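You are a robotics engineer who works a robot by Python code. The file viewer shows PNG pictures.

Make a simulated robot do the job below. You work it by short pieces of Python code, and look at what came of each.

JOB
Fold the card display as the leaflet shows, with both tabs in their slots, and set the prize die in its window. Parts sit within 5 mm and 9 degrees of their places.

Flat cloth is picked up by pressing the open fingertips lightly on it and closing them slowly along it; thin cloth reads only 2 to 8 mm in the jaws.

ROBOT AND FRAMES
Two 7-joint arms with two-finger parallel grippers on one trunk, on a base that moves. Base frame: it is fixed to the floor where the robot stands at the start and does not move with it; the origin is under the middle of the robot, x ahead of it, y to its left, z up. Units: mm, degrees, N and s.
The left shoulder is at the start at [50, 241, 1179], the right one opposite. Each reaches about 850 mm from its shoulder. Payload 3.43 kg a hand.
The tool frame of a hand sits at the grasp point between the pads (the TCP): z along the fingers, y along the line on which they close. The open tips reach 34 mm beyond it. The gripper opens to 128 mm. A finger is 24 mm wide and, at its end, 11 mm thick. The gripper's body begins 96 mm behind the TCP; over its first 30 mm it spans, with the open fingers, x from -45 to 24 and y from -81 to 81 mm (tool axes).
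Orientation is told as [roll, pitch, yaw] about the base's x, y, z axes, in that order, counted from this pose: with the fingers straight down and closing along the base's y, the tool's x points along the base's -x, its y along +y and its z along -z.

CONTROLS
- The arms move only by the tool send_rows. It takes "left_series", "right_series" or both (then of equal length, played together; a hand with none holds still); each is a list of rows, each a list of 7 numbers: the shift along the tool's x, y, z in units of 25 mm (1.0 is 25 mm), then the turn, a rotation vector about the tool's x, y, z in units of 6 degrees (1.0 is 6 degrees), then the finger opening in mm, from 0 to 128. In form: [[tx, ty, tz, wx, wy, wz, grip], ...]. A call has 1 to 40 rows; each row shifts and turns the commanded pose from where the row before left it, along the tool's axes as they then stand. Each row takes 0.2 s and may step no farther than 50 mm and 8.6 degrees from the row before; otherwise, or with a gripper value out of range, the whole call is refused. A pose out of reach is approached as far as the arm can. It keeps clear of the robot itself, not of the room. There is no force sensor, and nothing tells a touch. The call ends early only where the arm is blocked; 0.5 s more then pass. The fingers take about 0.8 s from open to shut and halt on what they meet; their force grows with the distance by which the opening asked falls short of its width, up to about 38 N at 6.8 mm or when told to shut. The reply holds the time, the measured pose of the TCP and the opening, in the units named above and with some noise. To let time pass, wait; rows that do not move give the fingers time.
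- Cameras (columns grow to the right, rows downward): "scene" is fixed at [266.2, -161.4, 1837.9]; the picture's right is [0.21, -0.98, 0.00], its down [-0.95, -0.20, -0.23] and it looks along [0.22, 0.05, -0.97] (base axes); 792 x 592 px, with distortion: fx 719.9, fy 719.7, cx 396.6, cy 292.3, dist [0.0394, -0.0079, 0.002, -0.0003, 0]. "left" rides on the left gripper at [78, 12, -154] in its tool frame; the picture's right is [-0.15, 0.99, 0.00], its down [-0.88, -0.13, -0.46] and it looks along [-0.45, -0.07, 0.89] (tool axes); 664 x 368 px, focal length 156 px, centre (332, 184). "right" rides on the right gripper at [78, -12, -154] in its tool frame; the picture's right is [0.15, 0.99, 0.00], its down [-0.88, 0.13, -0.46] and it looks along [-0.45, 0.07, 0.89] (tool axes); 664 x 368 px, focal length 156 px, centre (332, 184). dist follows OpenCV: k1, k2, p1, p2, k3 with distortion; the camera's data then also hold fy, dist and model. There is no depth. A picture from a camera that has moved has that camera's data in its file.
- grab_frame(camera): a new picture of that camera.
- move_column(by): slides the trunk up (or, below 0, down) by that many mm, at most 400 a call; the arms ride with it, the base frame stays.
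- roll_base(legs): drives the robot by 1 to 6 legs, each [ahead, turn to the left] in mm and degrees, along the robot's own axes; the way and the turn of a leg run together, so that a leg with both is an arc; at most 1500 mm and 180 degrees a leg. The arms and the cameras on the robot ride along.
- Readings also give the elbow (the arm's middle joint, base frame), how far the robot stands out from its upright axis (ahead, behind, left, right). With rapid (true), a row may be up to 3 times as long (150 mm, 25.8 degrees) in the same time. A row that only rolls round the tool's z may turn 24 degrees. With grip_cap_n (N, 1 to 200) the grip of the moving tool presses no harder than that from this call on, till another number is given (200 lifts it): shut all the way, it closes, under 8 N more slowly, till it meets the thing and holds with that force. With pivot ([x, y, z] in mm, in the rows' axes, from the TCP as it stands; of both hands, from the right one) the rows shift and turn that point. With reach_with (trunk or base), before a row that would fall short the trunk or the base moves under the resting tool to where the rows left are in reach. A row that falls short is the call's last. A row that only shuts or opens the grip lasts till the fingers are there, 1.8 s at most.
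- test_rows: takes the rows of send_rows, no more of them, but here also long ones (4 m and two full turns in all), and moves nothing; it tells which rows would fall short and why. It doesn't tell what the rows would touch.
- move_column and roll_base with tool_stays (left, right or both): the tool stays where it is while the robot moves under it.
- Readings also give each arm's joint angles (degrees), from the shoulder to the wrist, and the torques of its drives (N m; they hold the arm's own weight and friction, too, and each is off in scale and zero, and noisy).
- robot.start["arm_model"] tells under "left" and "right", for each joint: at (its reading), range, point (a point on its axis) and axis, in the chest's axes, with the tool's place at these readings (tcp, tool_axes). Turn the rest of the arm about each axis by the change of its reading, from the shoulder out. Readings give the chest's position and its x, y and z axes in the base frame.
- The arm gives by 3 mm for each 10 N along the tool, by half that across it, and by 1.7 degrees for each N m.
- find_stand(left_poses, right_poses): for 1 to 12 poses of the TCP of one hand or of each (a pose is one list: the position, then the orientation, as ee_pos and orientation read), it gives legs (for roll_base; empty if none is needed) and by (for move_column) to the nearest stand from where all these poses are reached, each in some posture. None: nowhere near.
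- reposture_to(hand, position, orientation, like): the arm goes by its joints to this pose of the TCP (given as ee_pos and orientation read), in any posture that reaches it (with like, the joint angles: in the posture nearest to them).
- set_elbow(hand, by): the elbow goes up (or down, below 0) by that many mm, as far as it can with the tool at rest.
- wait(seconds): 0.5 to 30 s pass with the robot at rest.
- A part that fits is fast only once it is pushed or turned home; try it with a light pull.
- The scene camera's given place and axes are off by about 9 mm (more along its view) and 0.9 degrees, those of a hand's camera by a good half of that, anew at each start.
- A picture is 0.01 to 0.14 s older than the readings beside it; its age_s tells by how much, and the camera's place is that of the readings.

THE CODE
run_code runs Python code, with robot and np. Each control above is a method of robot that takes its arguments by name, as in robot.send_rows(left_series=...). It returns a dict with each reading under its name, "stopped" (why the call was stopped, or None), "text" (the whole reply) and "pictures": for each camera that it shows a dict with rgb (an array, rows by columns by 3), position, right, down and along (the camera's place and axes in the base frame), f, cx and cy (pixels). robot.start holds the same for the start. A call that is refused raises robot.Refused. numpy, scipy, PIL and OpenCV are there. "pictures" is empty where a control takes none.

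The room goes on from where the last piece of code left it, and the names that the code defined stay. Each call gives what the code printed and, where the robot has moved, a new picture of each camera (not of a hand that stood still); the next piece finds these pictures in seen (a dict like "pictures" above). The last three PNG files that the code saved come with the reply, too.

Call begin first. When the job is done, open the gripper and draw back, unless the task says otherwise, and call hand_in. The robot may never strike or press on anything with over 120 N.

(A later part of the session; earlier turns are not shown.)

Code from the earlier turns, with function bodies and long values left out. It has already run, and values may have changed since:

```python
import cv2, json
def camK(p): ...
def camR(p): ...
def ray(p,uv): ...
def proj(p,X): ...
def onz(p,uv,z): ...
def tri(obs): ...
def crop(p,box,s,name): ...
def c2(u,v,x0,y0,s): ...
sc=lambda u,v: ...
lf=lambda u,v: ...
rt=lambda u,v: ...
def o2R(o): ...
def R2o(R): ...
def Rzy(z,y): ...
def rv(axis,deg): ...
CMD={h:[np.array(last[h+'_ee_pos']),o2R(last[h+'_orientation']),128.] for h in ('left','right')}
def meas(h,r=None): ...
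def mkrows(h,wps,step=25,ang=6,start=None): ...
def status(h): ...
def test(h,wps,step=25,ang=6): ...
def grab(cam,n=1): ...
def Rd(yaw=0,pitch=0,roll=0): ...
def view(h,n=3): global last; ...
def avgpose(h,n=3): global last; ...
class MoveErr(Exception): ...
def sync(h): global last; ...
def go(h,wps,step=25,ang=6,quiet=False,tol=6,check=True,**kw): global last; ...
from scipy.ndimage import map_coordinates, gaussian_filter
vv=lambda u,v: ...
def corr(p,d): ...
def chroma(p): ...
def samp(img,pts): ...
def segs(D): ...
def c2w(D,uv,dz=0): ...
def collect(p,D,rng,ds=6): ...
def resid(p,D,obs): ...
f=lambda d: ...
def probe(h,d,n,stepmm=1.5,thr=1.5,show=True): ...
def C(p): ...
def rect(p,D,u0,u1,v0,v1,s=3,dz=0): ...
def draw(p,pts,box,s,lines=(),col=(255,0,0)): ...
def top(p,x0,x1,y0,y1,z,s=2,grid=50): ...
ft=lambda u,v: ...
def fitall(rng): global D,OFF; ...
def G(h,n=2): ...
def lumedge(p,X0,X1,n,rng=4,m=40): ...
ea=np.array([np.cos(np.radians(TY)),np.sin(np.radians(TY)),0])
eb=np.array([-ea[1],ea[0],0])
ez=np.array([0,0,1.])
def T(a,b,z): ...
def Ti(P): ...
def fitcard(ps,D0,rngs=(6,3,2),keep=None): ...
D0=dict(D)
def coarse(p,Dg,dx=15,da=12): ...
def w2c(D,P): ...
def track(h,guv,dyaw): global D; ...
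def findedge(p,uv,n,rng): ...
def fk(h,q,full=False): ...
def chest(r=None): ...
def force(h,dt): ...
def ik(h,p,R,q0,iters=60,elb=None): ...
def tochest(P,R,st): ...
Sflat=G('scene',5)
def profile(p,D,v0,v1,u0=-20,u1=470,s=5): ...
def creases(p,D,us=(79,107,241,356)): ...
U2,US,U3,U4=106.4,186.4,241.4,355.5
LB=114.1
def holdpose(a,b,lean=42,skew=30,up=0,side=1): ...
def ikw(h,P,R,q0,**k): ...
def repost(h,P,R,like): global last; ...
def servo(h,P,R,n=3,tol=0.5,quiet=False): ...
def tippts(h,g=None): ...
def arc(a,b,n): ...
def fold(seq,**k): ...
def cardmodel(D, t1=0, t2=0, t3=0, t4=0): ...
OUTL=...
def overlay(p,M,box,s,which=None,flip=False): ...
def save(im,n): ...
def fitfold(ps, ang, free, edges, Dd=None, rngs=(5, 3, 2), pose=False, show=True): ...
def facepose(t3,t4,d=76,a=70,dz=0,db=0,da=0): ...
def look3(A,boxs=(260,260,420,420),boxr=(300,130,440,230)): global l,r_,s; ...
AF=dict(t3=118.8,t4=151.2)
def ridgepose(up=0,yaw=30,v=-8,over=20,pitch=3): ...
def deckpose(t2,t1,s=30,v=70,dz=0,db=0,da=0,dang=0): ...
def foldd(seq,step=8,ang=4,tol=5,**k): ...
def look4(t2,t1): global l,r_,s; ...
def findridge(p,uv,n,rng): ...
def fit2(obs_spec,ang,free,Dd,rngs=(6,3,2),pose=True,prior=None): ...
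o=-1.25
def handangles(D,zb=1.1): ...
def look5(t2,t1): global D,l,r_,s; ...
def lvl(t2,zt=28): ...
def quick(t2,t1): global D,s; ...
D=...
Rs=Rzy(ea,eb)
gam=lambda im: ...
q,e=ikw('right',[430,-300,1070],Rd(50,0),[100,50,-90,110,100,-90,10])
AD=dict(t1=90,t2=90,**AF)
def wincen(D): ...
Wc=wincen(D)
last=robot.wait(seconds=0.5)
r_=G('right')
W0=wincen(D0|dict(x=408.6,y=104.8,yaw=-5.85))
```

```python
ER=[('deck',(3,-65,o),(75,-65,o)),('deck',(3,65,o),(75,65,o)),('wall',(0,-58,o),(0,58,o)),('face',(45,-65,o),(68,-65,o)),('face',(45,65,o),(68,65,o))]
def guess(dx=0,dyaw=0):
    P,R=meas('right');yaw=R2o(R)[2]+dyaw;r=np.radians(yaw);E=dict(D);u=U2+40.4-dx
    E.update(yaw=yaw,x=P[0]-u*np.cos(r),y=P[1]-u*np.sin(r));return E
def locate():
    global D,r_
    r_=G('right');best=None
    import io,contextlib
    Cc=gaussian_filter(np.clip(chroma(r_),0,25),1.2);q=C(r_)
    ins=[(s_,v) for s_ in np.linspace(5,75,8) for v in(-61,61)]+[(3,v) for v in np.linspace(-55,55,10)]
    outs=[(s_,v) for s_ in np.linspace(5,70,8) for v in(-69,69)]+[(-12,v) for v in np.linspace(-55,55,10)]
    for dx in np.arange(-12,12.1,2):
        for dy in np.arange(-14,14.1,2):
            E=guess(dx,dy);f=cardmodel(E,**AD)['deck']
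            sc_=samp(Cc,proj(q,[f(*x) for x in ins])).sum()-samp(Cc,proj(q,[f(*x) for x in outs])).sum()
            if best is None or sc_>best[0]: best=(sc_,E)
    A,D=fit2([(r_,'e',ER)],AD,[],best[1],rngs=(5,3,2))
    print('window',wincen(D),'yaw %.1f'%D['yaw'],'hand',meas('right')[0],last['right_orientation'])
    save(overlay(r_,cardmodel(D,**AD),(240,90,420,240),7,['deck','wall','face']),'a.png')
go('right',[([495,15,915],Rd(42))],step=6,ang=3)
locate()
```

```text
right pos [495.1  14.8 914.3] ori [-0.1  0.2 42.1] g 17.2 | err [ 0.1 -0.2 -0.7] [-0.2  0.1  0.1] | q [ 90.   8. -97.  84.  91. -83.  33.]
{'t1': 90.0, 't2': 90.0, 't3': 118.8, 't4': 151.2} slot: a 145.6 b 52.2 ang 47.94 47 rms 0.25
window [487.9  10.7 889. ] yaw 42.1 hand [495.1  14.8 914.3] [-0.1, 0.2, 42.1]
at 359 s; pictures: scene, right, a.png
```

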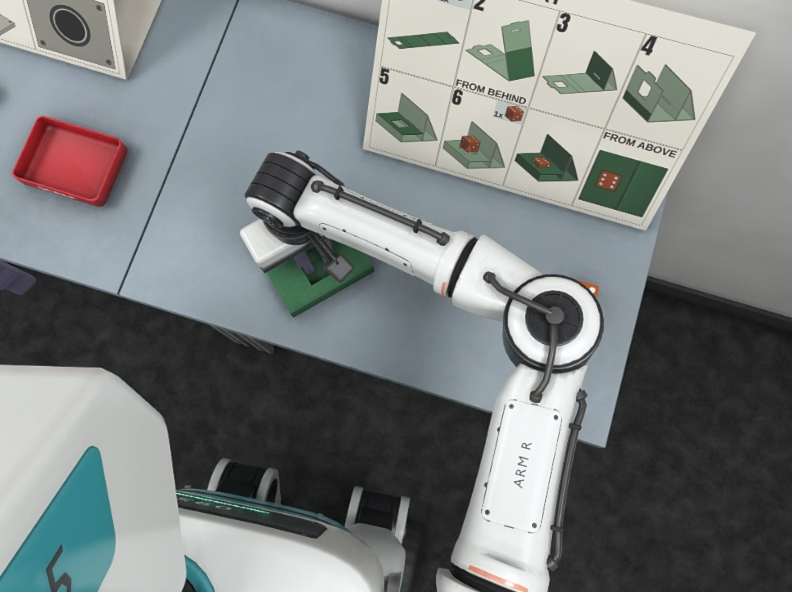

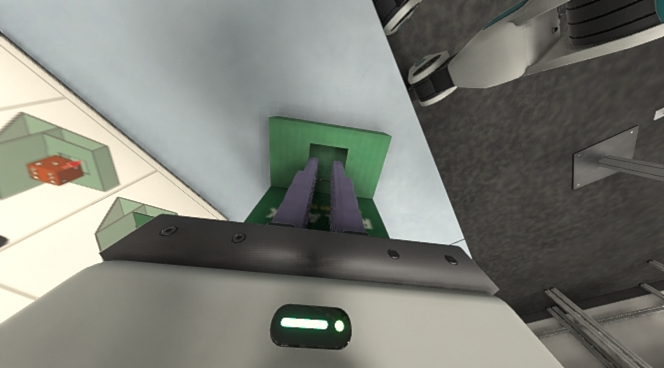

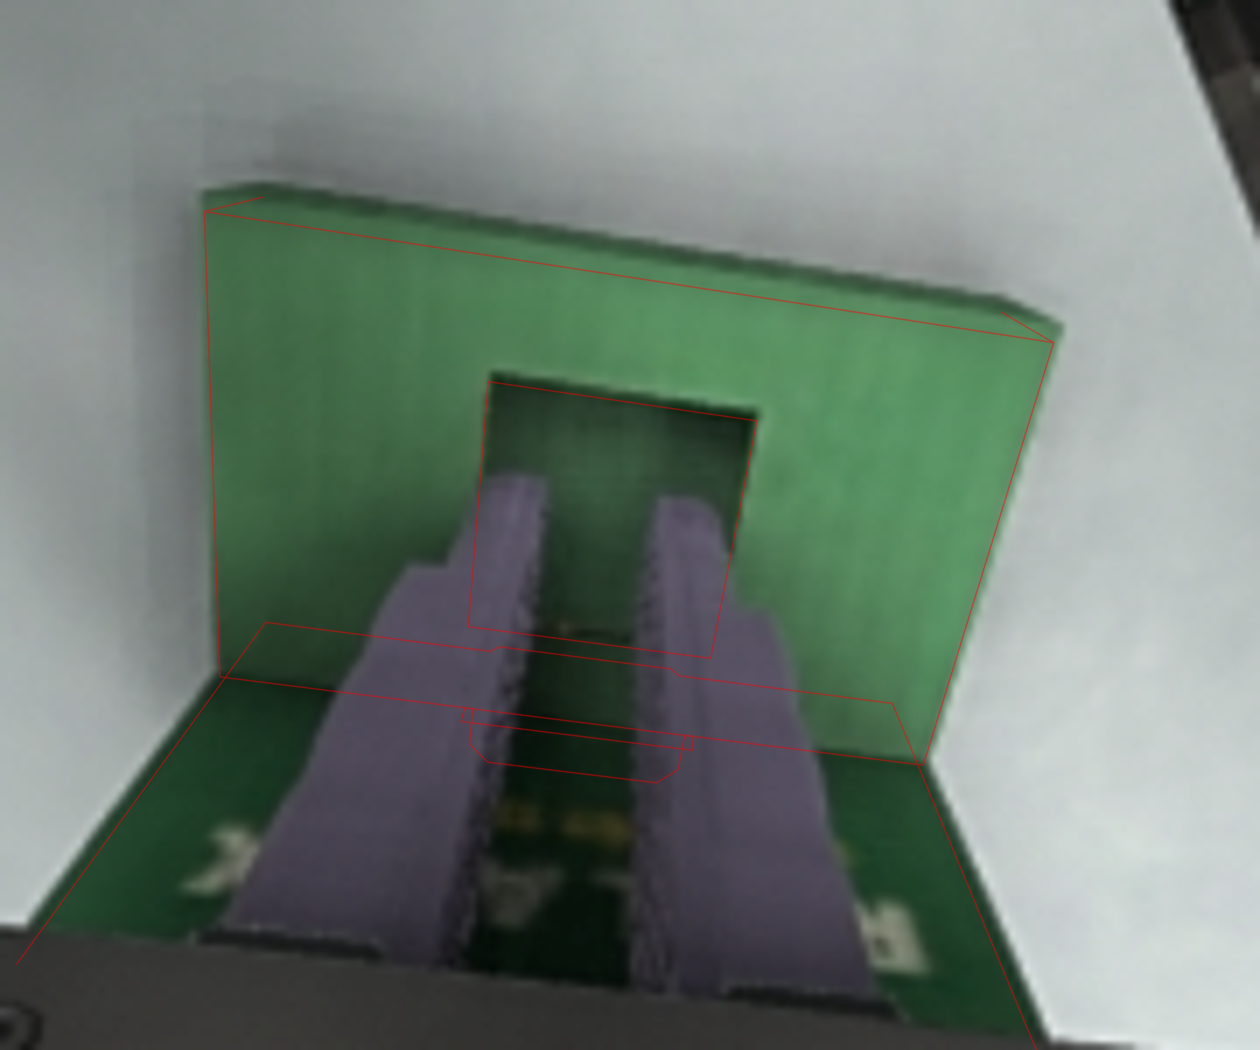

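```python
go('right',[([522,62,915],Rd(20)),([543,88,915],Rd(0)),([563.5,89,915],Rd(-5.85))],step=6,ang=3)
locate()
go('right',[(CMD['right'][0]-ea*6,None,5)],step=3);last=robot.wait(seconds=1)
go('right',[(CMD['right'][0]+ez*25,None)],step=5)
go('right',[(CMD['right'][0]+ez*70-ea*20,None)],step=15)
go('right',[([470,-200,1020],Rd(50),75)],ang=8)
s=G('scene',3);r2=G('right')
ES_F=[('deck',(3,-65,o),(75,-65,o)),('deck',(3,65,o),(75,65,o)),('wall',(0,-58,o),(0,58,o)),('face',(5,-65,o),(68,-65,o)),('face',(5,65,o),(68,65,o)),('back',(LB,-58,o),(LB,58,o))]
A,Dsn=fit2([(s,'e',ES_F[:5])],AD,[],D,rngs=(4,3,2));print(wincen(Dsn),Dsn['yaw'])
save(overlay(s,cardmodel(Dsn,**AD),(190,110,360,280),6),'b.png')
```

```text
right pos [564.1  88.4 915.2] ori [-0.2  0.2 -5.6] g 17.2 | err [ 0.6 -0.6  0.2] [-0.2  0.2  0.3] | q [ 88. -12. -94.  45.  91. -86.  64.]
{'t1': 90.0, 't2': 90.0, 't3': 118.8, 't4': 151.2} slot: a 216.8 b 107.5 ang 0.25 49 rms 0.24
window [554.3  88.9 889. ] yaw -5.6 hand [564.1  88.4 915.2] [-0.2, 0.2, -5.6]
right pos [557.5  88.9 914.3] ori [ 0.  -0.1 -5.8] g 4.7 | err [-0.  -0.7 -0.7] [-0.  -0.1  0. ] | q [ 90. -12. -97.  48.  95. -85.  66.]
right pos [558.   90.  939.2] ori [ 0.  -0.1 -5.8] g 4.7 | err [ 0.5  0.4 -0.8] [-0.  -0.1  0. ] | q [ 92. -12. -95.  48.  96. -87.  66.]
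right pos [ 536.9   92.4 1010.2] ori [ 0.  -0.1 -5.8] g 4.7 | err [-0.7  0.8  0.2] [-0.  -0.1  0. ] | q [100. -10. -92.  54. 100. -93.  70.]
right pos [ 469.  -200.5 1018.2] ori [ 0.2 -0.3 50.3] g 75.3 | err [-1.  -0.5 -1.8] [ 0.4 -0.   0.3] | q [ 98.  47. -87. 109.  98. -96.  12.]
{'t1': 90.0, 't2': 90.0, 't3': 118.8, 't4': 151.2} slot: a 217.8 b 108.3 ang 1.20 51 rms 0.28
[555.3  88.9 889. ] -4.60133217803677
at 372 s; pictures: scene, right, a.png, b.png
```

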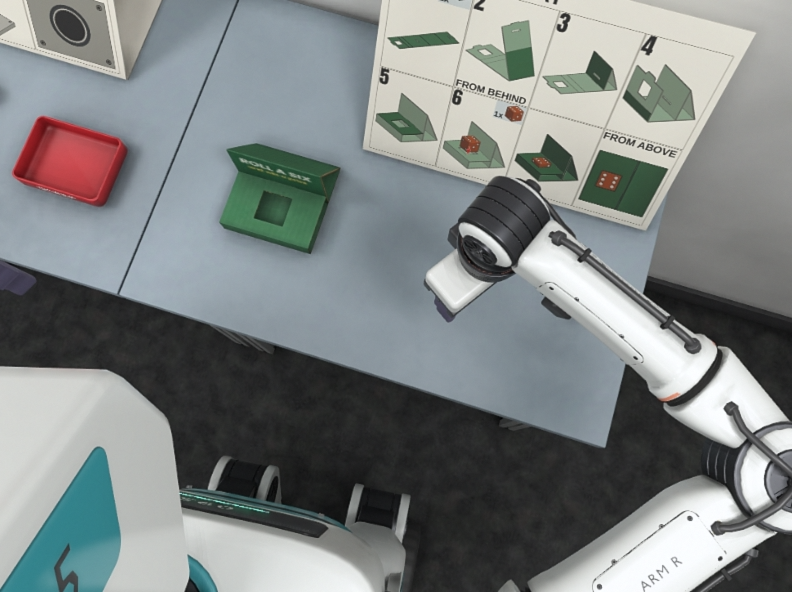

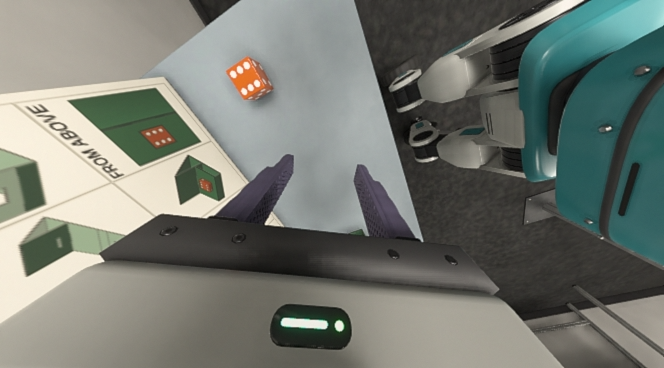

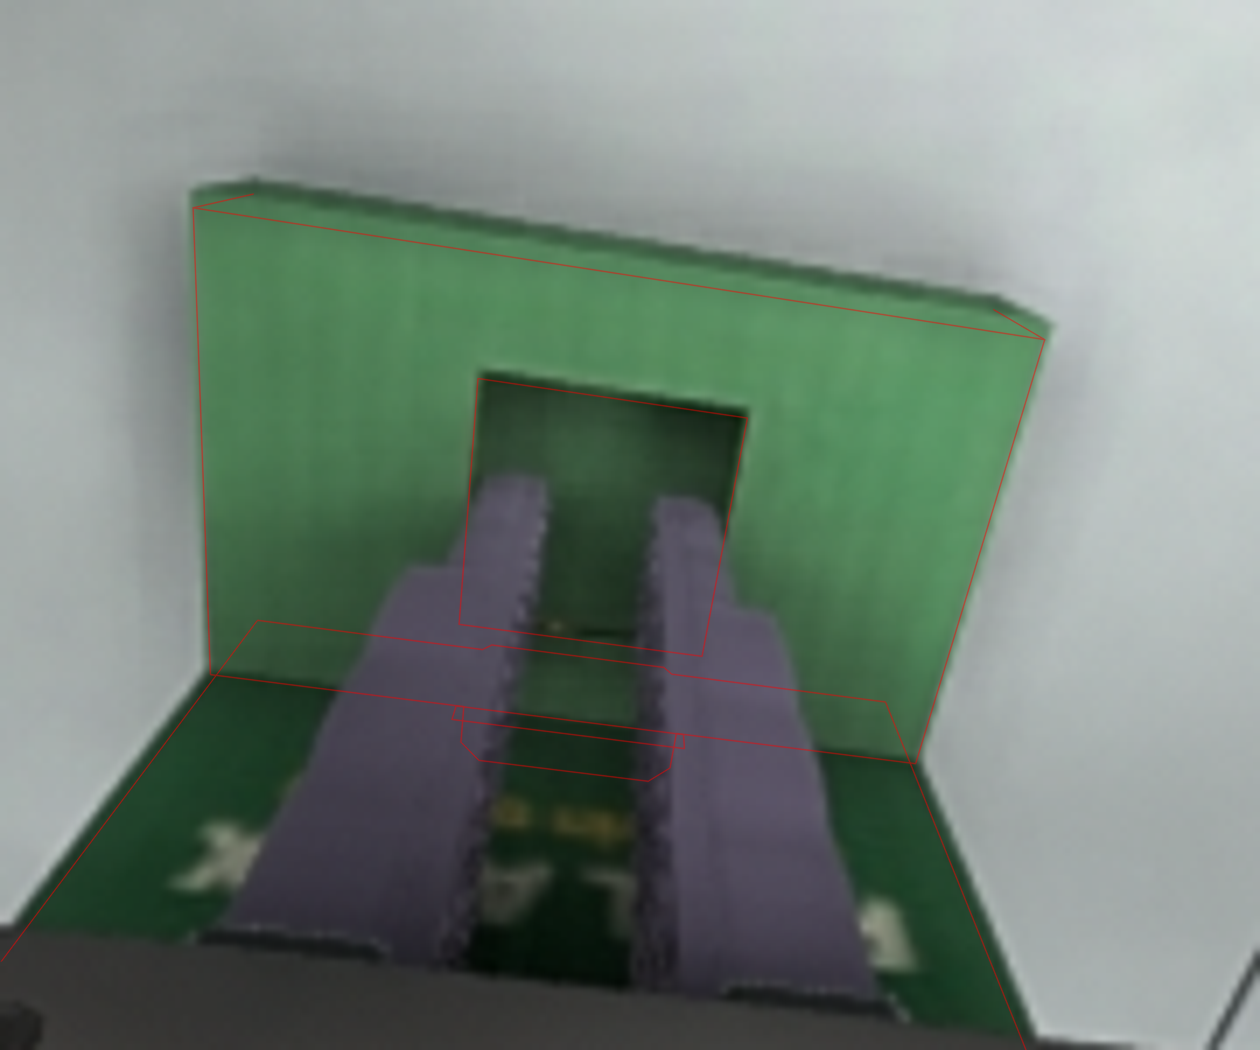

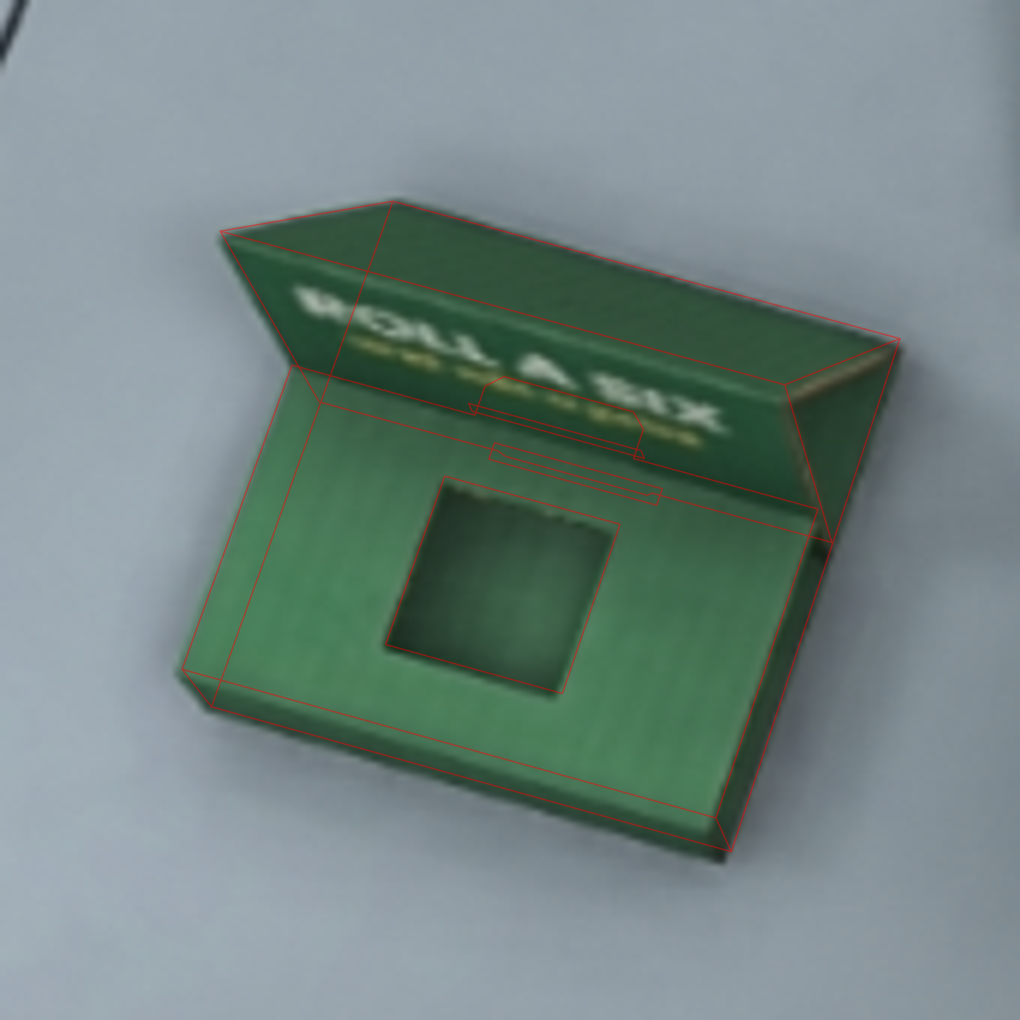

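```python
Sdisp=s
def pips(p,cen,z,half=32):
    im=top(p,cen[0]-half,cen[0]+half,cen[1]-half,cen[1]+half,z,6,0).astype(int)
    org=((im[...,0]-im[...,2])>70).astype(np.uint8)
    n,lab,st,ce=cv2.connectedComponentsWithStats(((im[...,2]>165)&(im[...,0]>200)&(abs(im[...,0]-im[...,2])<60)).astype(np.uint8))
    P=[(cen[0]+half-c[1]/6,cen[1]+half-c[0]/6) for c,s_ in zip(ce[1:],st[1:]) if 1200<s_[4]<3500 and 0.75<s_[2]/s_[3]<1.33]
    P=np.array(P);c=P.mean(0);Q=P-c
    far=Q[np.argsort(-np.linalg.norm(Q,axis=1))[:4]];ang=np.degrees(np.angle(np.mean((far[:,0]+1j*far[:,1])**4)*-1))/4
    print(len(P),'die',c,'yaw(mod 90) %.1f'%ang,'r %.1f'%np.linalg.norm(far,axis=1).mean());return c,ang
go('right',[([513.5,-330,975],Rd(84.2))],ang=8)
r_=G('right',3);c,ang=pips(r_,(514,-345),899.8)
pips(Sflat,(514,-345),899.8)
save(top(r_,474,554,-385,-305,899.8,8,10),'a.png')
```

```text
right pos [ 513.2 -331.1  972.9] ori [ 0.  -0.1 84. ] g 75.3 | err [-0.3 -1.1 -2.1] [ 0.1 -0.  -0.2] | q [ 93.  60. -90.  97.  92. -92. -46.]
6 die [ 513.  -347.6] yaw(mod 90) -6.2 r 16.5
6 die [ 512.3 -347.9] yaw(mod 90) -6.2 r 16.4
at 374 s; pictures: scene, right, a.png
```

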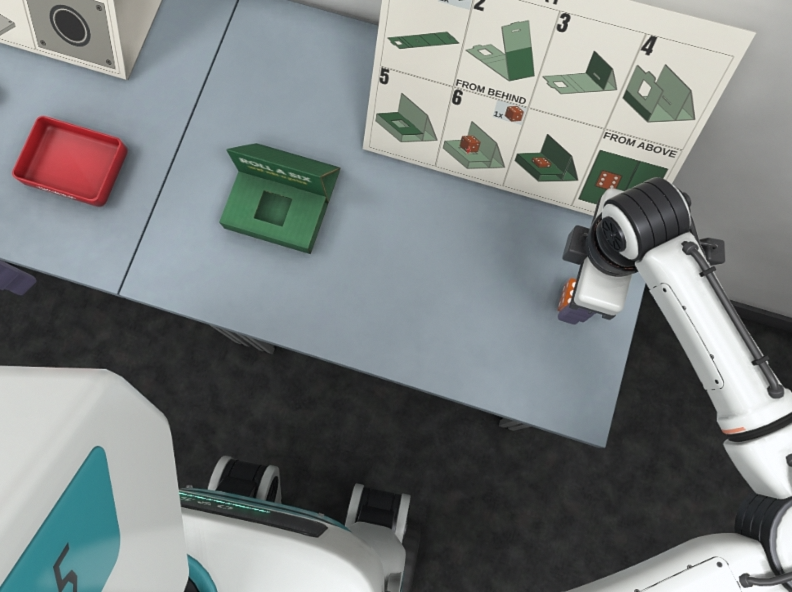

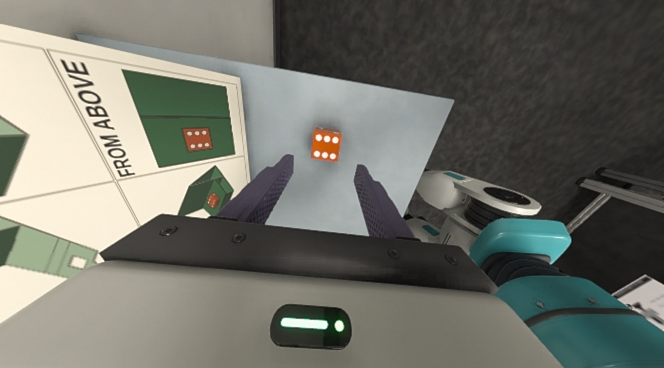

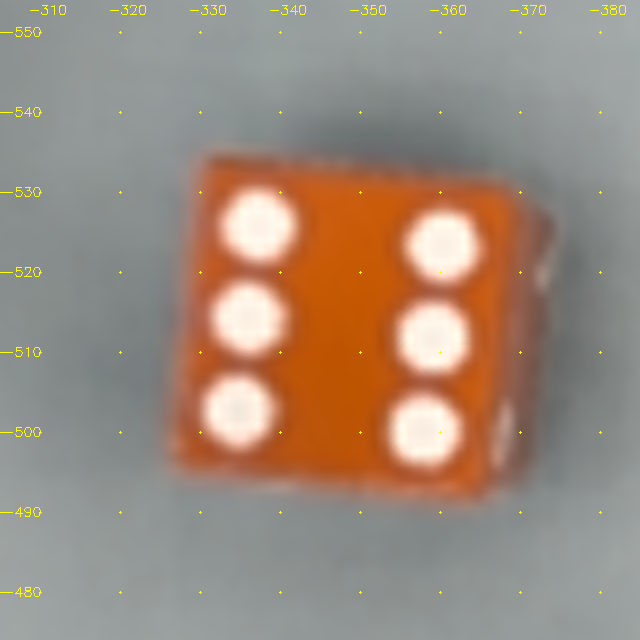

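```python
go('right',[([512.8,-347.4,945],Rd(83.8),60)],step=12)
go('right',[([513.2,-347.4,925.5],None)],step=5,tol=4)
go('right',[(None,None,0)],grip_cap_n=22);last=robot.wait(seconds=1);status('right')
Pg,Rg=meas('right');zg=Pg[2]
assert 36<last['right_grip_width']<42
go('right',[([513.2,-347.4,945],None)],step=5)
r_=G('right',2);Pn,Rn=meas('right');ztop=899.8+Pn[2]-zg
c,ang=pips(r_,Pn[:2],ztop);DIE=Rn.T@(np.array([c[0],c[1],ztop])-Pn);print('die top in tool',DIE,'rel yaw',ang-(R2o(Rn)[2]-90))
go('right',[([500,-300,1000],None),([490,-50,1000],Rd(30)),([520,89,1000],Rd(-5.6))],step=20,ang=6)
go('right',[([553.8,89,985],None)],step=12)
```

```text
right pos [ 513.5 -347.6  944.6] ori [ 0.1 -0.2 83.8] g 60.3 | err [ 0.7 -0.2 -0.4] [0.2 0.1 0. ] | q [ 90.  61. -91.  96.  90. -89. -49.]
right pos [ 513.1 -348.4  924.9] ori [ 0.1 -0.1 83.8] g 60.3 | err [-0.1 -1.  -0.6] [0.1 0.1 0. ] | q [ 88.  61. -91.  96.  89. -87. -49.]
right pos [ 512.9 -348.5  924.8] ori [ 0.1 -0.1 83.8] g 39.2 | err [-0.3 -1.1 -0.7] [0.1 0.1 0. ] | q [ 88.  61. -91.  96.  89. -87. -49.]
right pos [ 512.9 -348.5  924.8] ori [ 0.1 -0.2 83.8] g 39.1 | err [-0.3 -1.1 -0.7] [0.2 0.1 0. ] | q [ 88.  61. -91.  96.  89. -87. -49.]
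right pos [ 512.7 -347.4  944.6] ori [ 0.  -0.1 84. ] g 39.1 | err [-0.5  0.  -0.4] [ 0.1 -0.   0.2] | q [ 89.  61. -90.  96.  90. -89. -49.]
5 die [ 515.6 -345.2] yaw(mod 90) -3.4 r 15.3
die top in tool [-2.4 -2.7 25. ] rel yaw 2.6400668852642126
right pos [ 519.7   87.9 1000.6] ori [ 0.2  0.  -5.5] g 39.1 | err [-0.3 -1.1  0.6] [ 0.2 -0.   0.1] | q [ 98.  -7. -91.  62.  97. -92.  74.]
right pos [553.2  87.9 983.9] ori [ 0.1  0.  -5.4] g 39.1 | err [-0.6 -1.1 -1.1] [ 0.1 -0.   0.2] | q [ 96. -11. -93.  50.  98. -90.  66.]
at 386 s; pictures: scene, right
```

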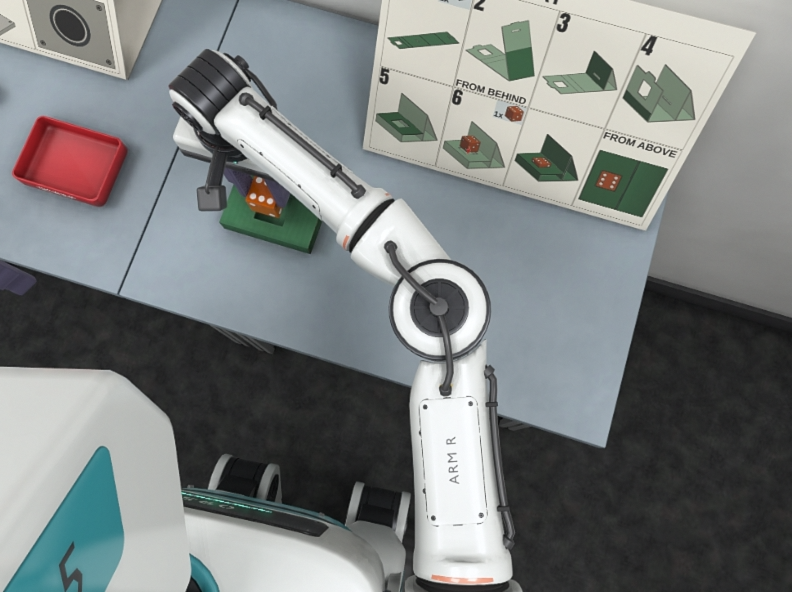

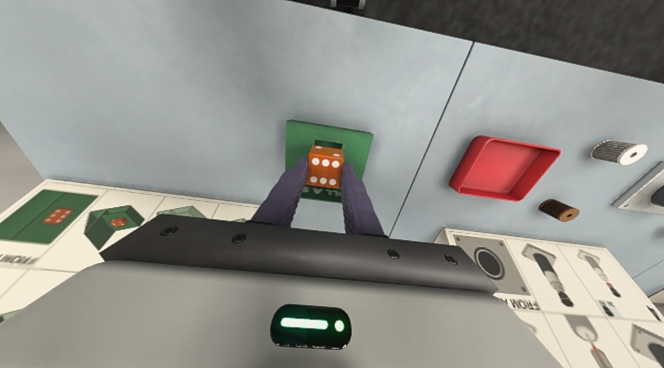

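```python
go('right',[([554,89.6,961.5],None)],step=6,tol=4)
r_=G('right',3);s=G('scene',3);Pn,Rn=meas('right');ztop=899.8+Pn[2]-zg
def cube(P,R,off):
    c=P+R@np.array(off,float);L=[]
    for z in (0,40): L.append([c+R@np.array([a,b,z]) for a,b in ((20,20),(20,-20),(-20,-20),(-20,20),(20,20))])
    return L
def showdie(off,Dw):
    ims=[]
    for p,box,sc_ in ((r_,(285,115,370,200),11),(s,(235,160,320,245),11)):
        q=C(p);f=cardmodel(Dw,**AD)['deck']
        L=[proj(q,np.array(x)) for x in cube(Pn,Rn,off)];im=draw(p,[],box,sc_,L,(0,0,255)).astype(float)
        L=[proj(q,np.array([f(a,b,-1.25) for a,b in poly])) for poly in OUTL['deck']];im+=draw(p,[],box,sc_,L)
        ims.append(gam((im/2).astype(np.uint8)))
    save(np.hstack(ims),'a.png')
Dw=dict(D);Dw['x']-=0.6
showdie((0,0,25),Dw)
save(top(r_,Pn[0]-32,Pn[0]+32,Pn[1]-32,Pn[1]+32,ztop,10,10),'b.png');print(Pn,ztop)
```

```text
right pos [552.   88.9 960.2] ori [ 0.2  0.  -5.4] g 39.1 | err [-2.  -0.7 -1.3] [ 0.2 -0.   0.2] | q [ 94. -11. -94.  51.  96. -88.  66.]
[552.   88.9 960.2] 935.2
at 387 s; pictures: scene, right, a.png, b.png
```

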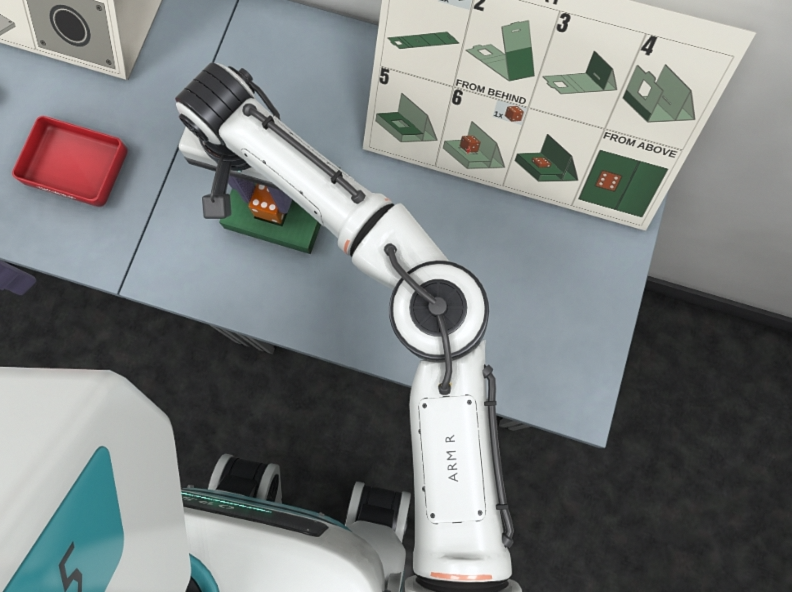

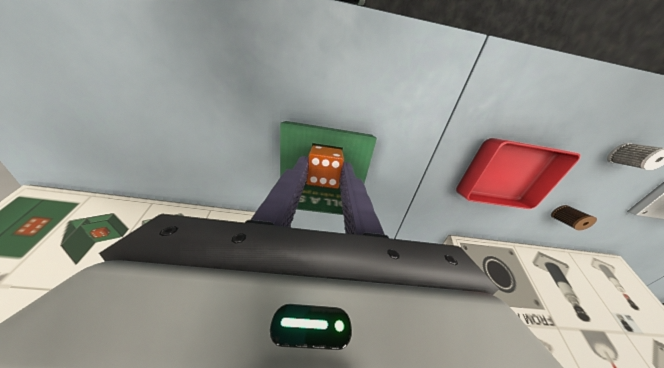

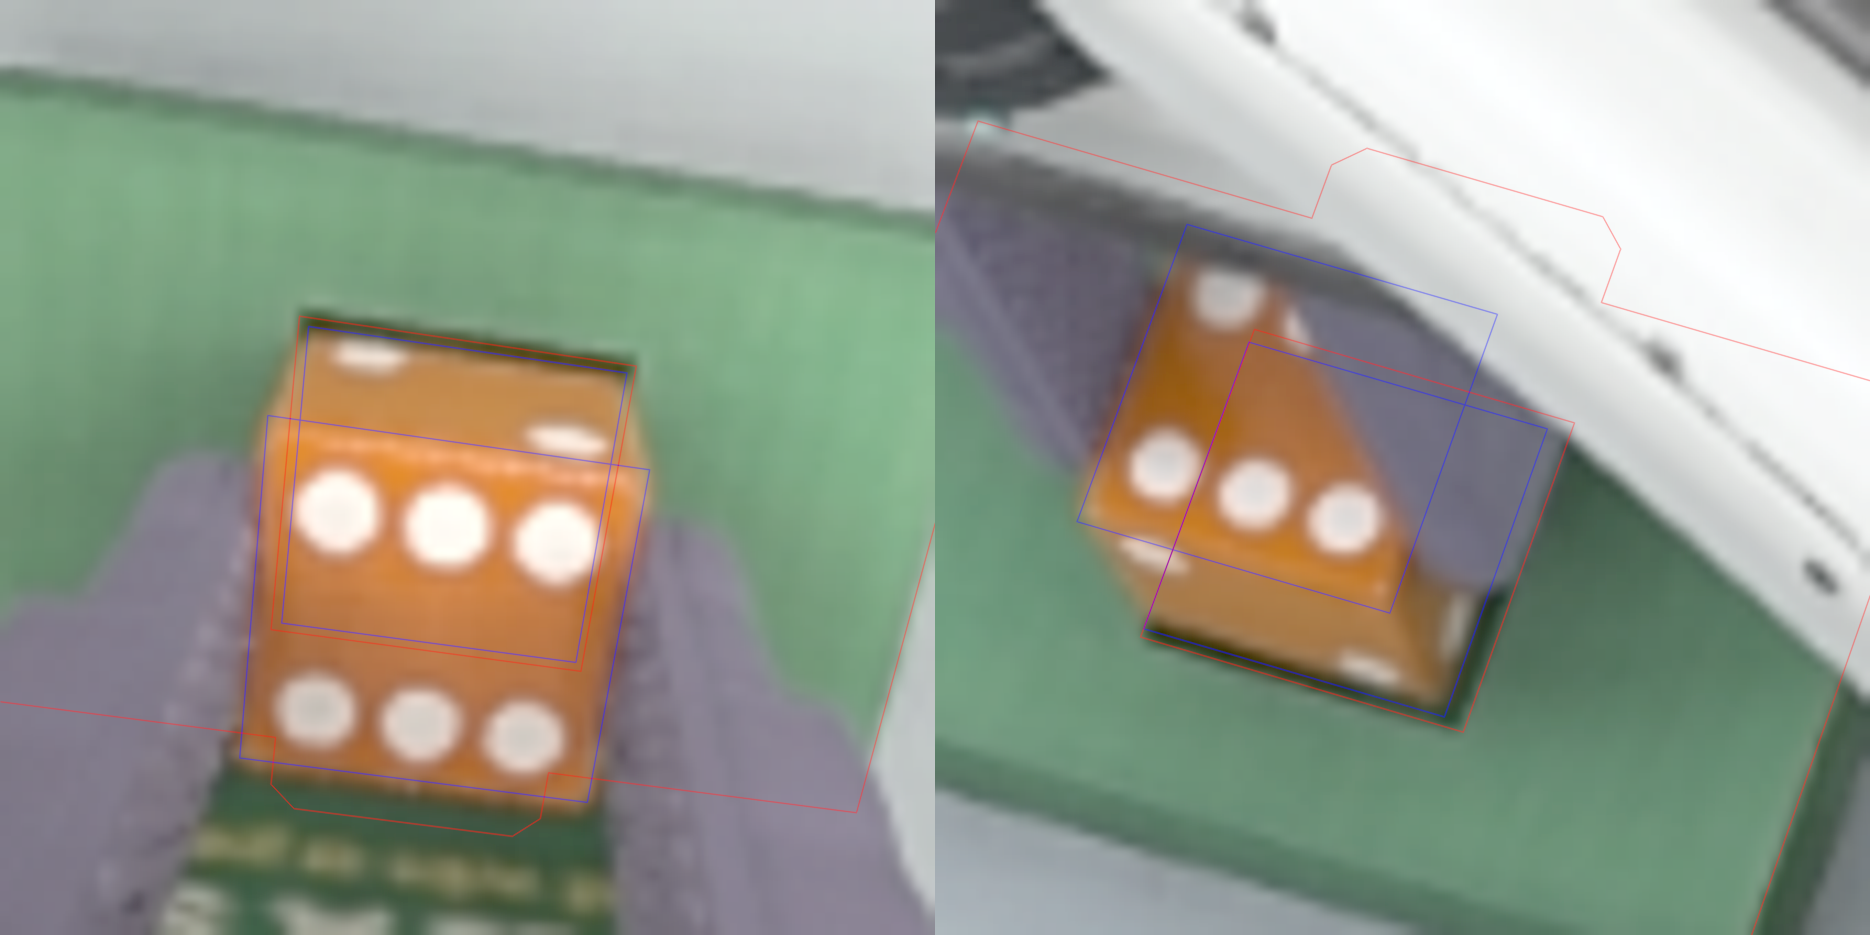

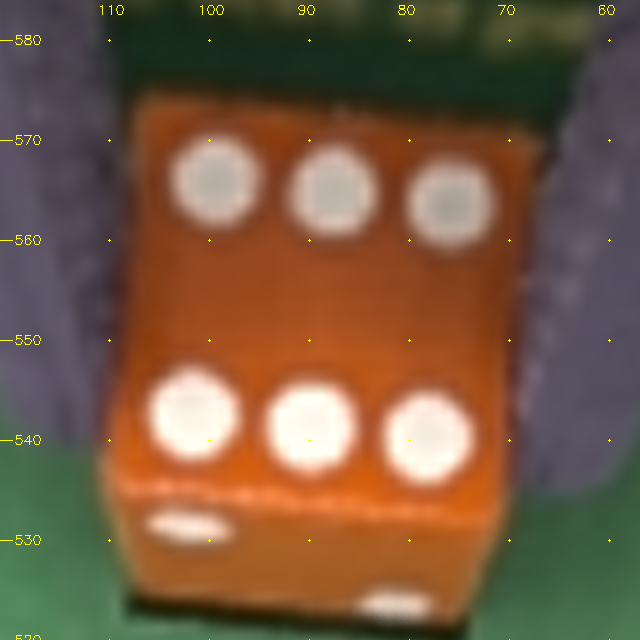

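```python
tq0=last['right_joint torques'][0]
for zc in [959,957,955,953,951,948,944,940,936,932,930,928.5,927.3]:
    go('right',[([554,89.6,zc],None)],quiet=True,check=False)
    p,_=meas('right');tq=last['right_joint torques'][0];print(zc,p,'lag %.1f'%(p[2]-zc),tq)
    if p[2]-zc>1.2 or tq<tq0-1.6: break
r_=G('right',2);s=G('scene',2);Pn,Rn=meas('right');showdie((-1,0,25),Dw)
```

```text
959 [554.1  89.5 958.3] lag -0.7 12.1
957 [553.7  89.9 955. ] lag -2.0 12.0
955 [553.8  89.8 954.1] lag -0.9 11.78
953 [554.   89.3 952.5] lag -0.5 12.0
951 [553.1  89.7 951. ] lag 0.0 11.79
948 [553.4  89.1 945.6] lag -2.4 12.06
944 [555.5  89.  942.8] lag -1.2 12.2
940 [553.3  88.5 938.7] lag -1.3 12.22
936 [553.4  88.2 935.1] lag -0.9 11.81
932 [553.7  89.1 930.1] lag -1.9 12.23
930 [552.9  89.3 928.7] lag -1.3 11.89
928.5 [554.   88.7 927.7] lag -0.8 12.1
927.3 [554.   88.7 927.7] lag 0.4 10.91
at 394 s; pictures: scene, right, a.png
```

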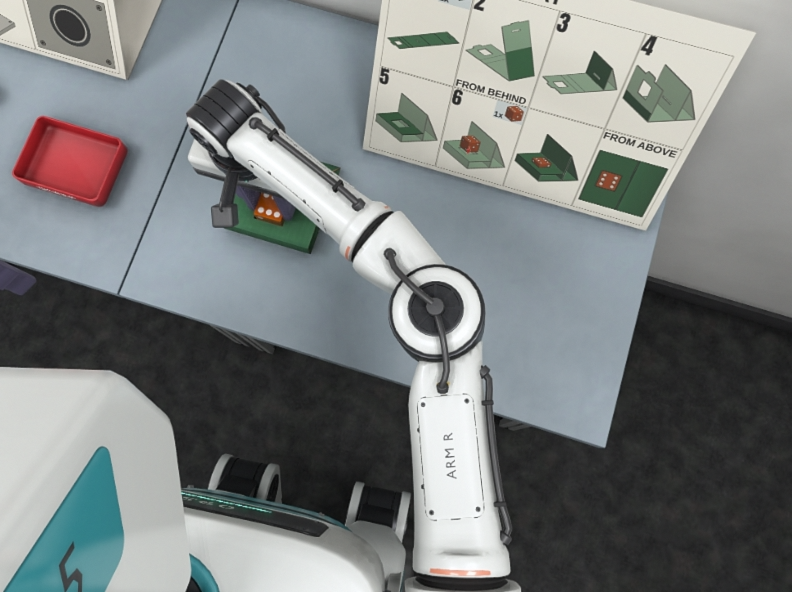

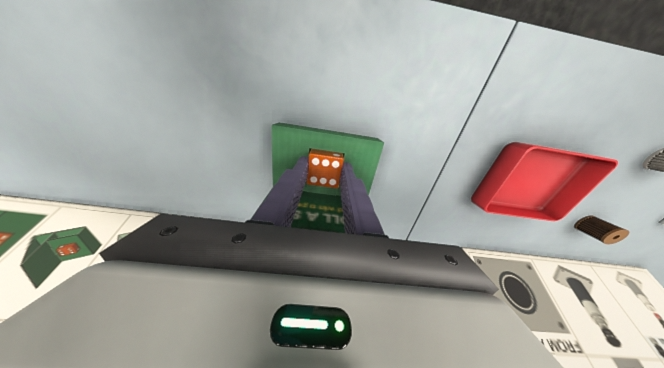

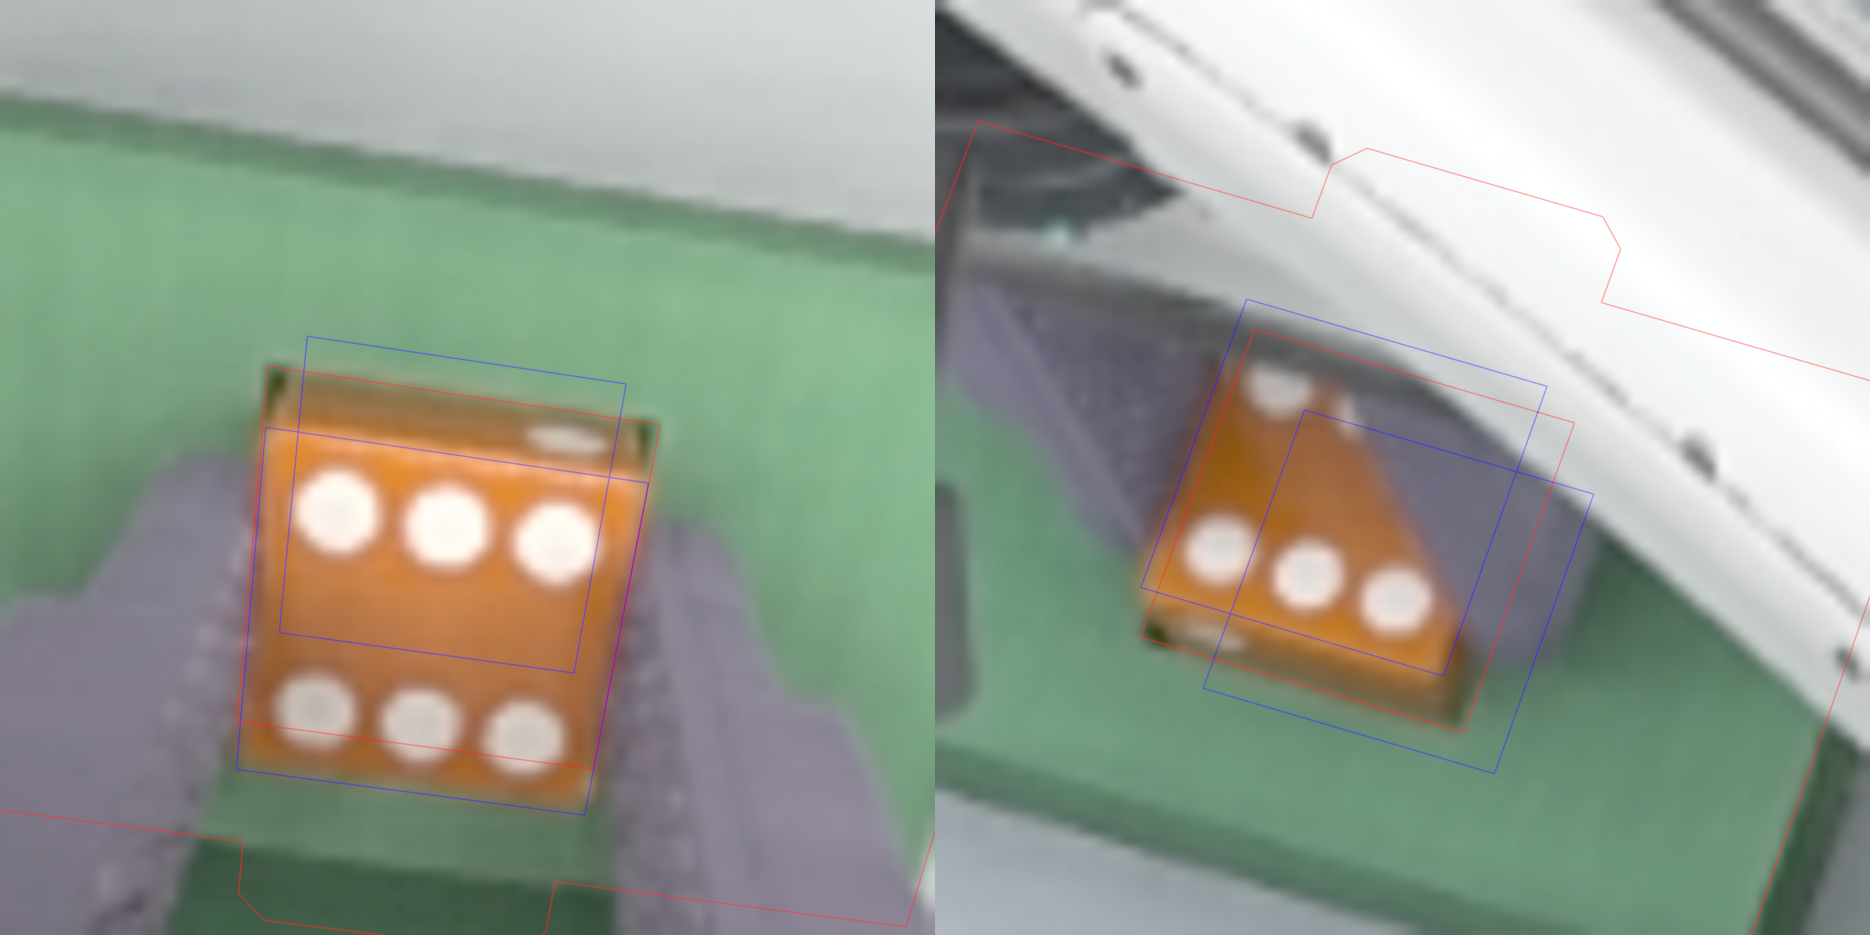

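```python
go('right',[([554,89.6,928.3],None)],quiet=True,check=False)
go('right',[(None,None,56)]);last=robot.wait(seconds=0.7)
go('right',[([553,89.6,960],None)],step=6)
go('right',[([545,89.6,1010],None,110)],step=15)
r_=G('right',3);print('hand cam:');pips(r_,(554,89),902.3)
save(top(r_,490,660,10,170,890.3,5,0),'b.png')
go('right',[([470,-200,1040],Rd(60,0),128)],ang=8)
s=G('scene',4);print('scene:');pips(s,(554,89),902.3)
save(np.hstack([draw(s,[],(200,120,360,270),6),overlay(s,cardmodel(Dw,**AD),(200,120,360,270),6)]),'a.png');print(wincen(Dw),Dw['yaw'])
```

```text
right pos [553.1  90.6 928. ] ori [ 0.2  0.  -5.4] g 56.5 | err [-0.9  1.  -0.3] [ 0.2 -0.   0.2] | q [ 91. -11. -95.  50.  94. -86.  66.]
right pos [552.9  88.3 958.7] ori [ 0.2 -0.1 -5.4] g 56.5 | err [-0.1 -1.3 -1.3] [ 0.2 -0.1  0.2] | q [ 93. -10. -93.  51.  95. -89.  67.]
right pos [ 545.1   89.1 1008.3] ori [ 0.3 -0.2 -5.7] g 109.5 | err [ 0.1 -0.5 -1.7] [ 0.3 -0.2 -0.1] | q [ 99. -10. -91.  53.  98. -93.  68.]
hand cam:
6 die [553.2  88.5] yaw(mod 90) -5.5 r 16.6
right pos [ 468.6 -201.5 1037.3] ori [ 0.1 -0.1 59.7] g 127.4 | err [-1.4 -1.5 -2.7] [ 0.1  0.  -0.3] | q [101.  47. -86. 108. 101. -99.   2.]
scene:
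6 die [553.8  89.2] yaw(mod 90) -5.4 r 16.5
[553.7  88.9 889. ] -5.553489952261993
at 402 s; pictures: scene, right, b.png, a.png
```

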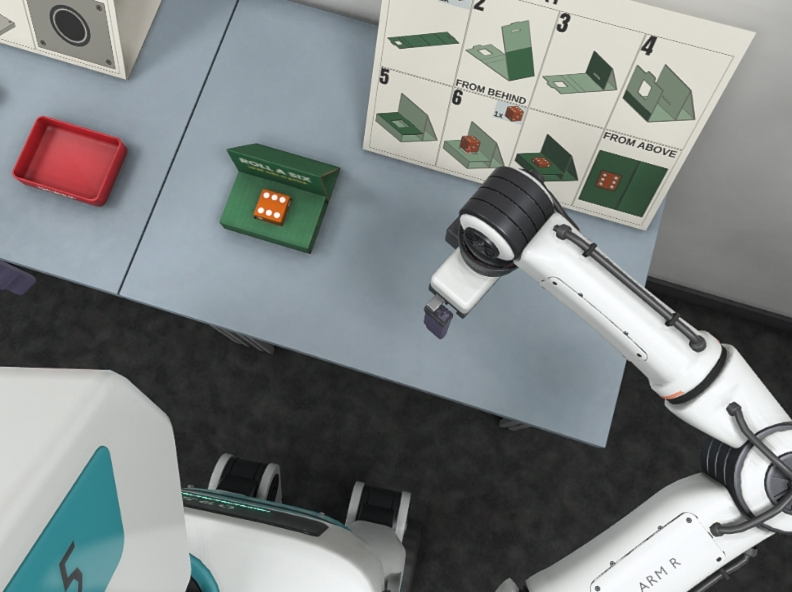

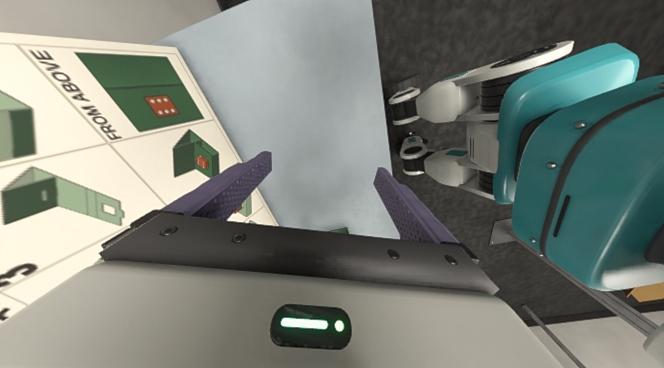

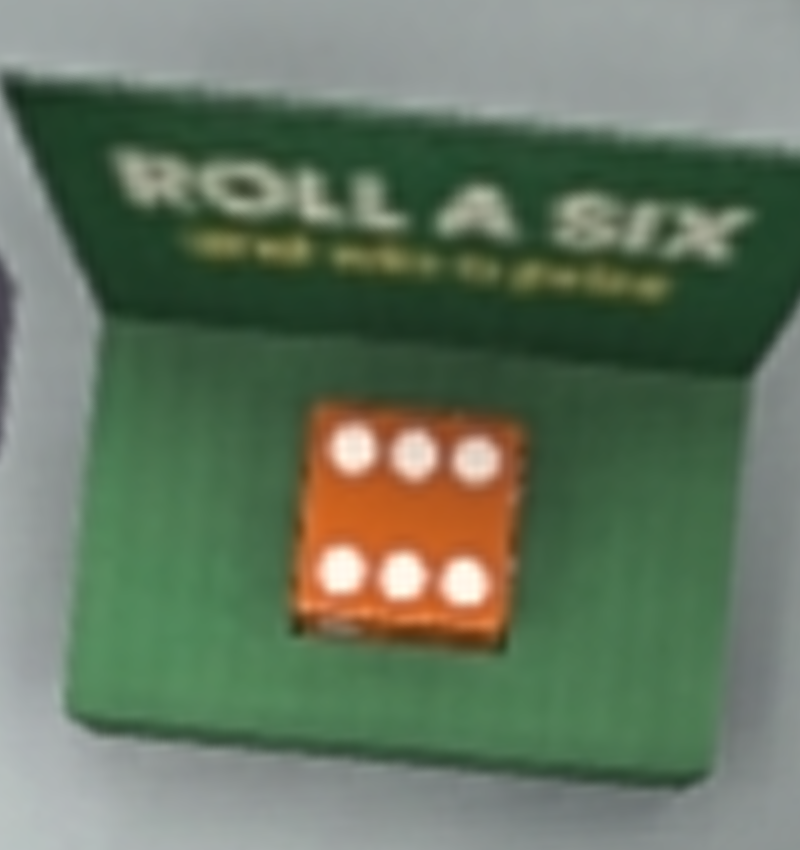

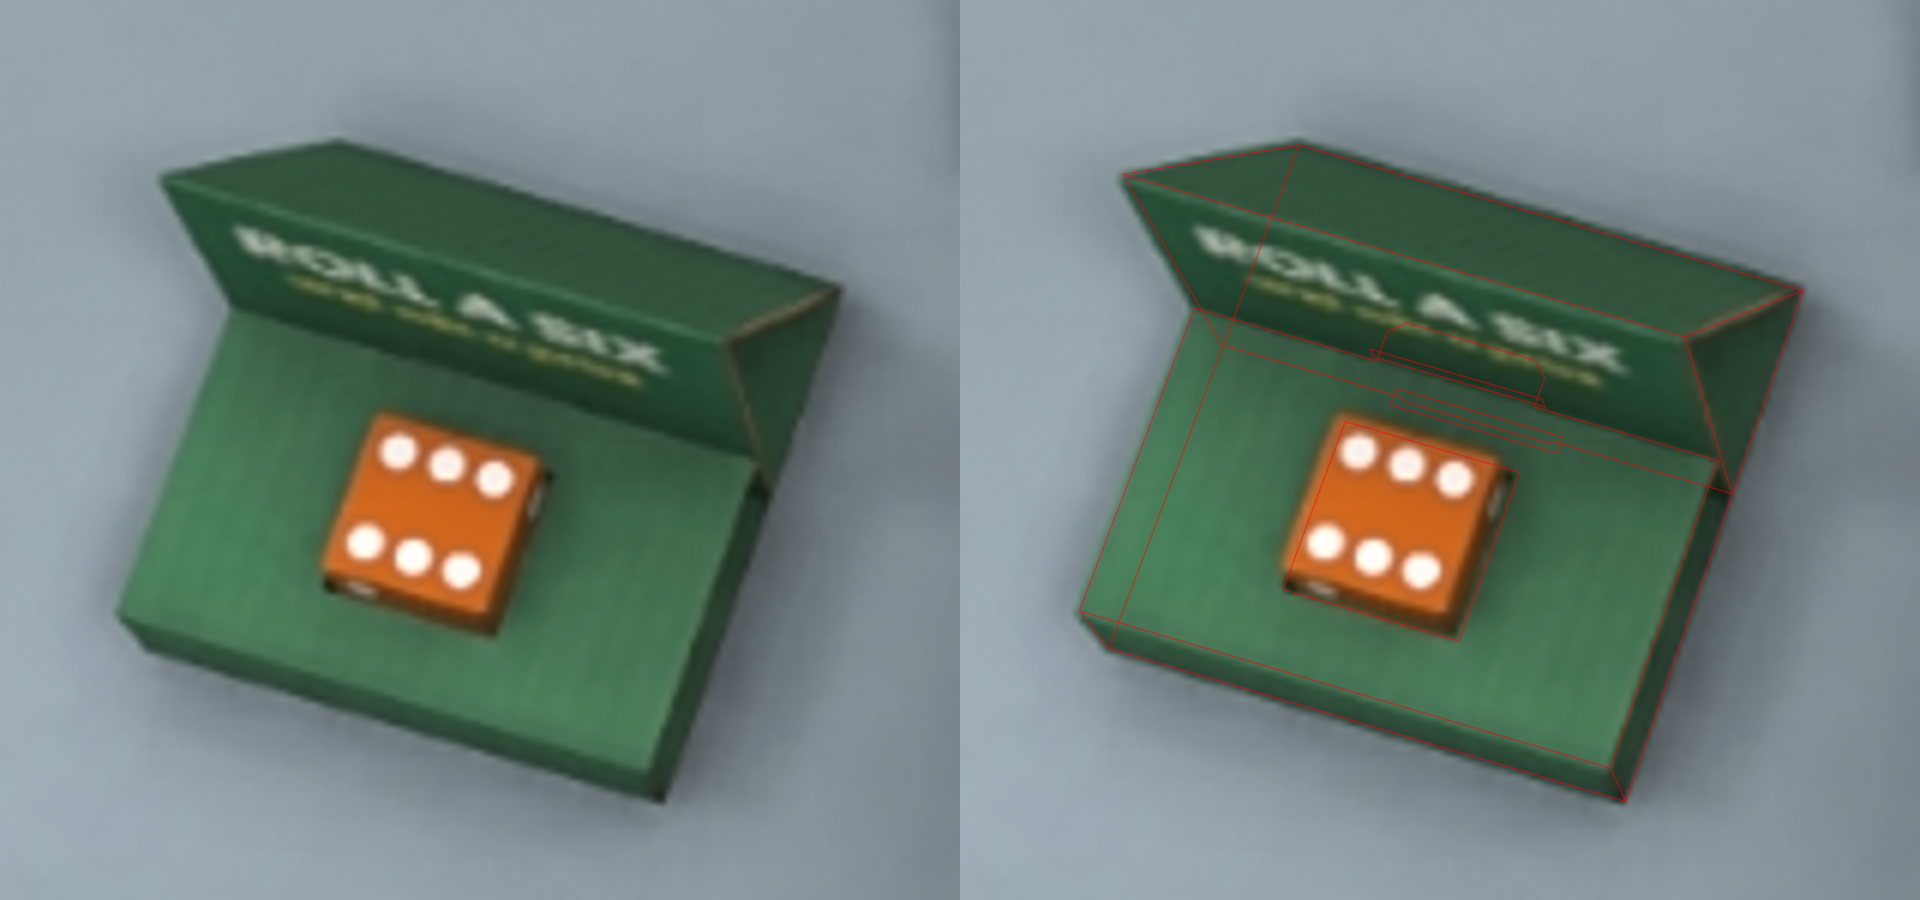

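```python
Rs=Rzy(eb+0.12*ea,-ea)
w=[(T(190,-60,1040),Rzy(eb-ez+0.12*ea,-ea)),(T(225,-20,1030),Rs),(T(236,75,1010),Rs),(T(236,75,998),Rs)]
print(Rs[:,0]);go('right',w,step=18,ang=6)
r_=G('right',3);print(Ti(C(r_)['position']))
save(np.hstack([gam(draw(r_,[],(190,0,400,180),4.5)[::-1,::-1]),gam(overlay(r_,cardmodel(Dw,**AD),(190,0,400,180),4.5,flip=True))]),'a.png')
```

```text
[ 0.  0. -1.]
right pos [608.   50.6 996.6] ori [167.1 -90.  -89.6] g 127.4 | err [-1.6 -0.2 -1.4] [0.  0.  0.1] | q [ 47.  24. -53.  76. 135. -40. -85.]
[218.5 -73.3 926.6]
at 407 s; pictures: scene, right, a.png
```

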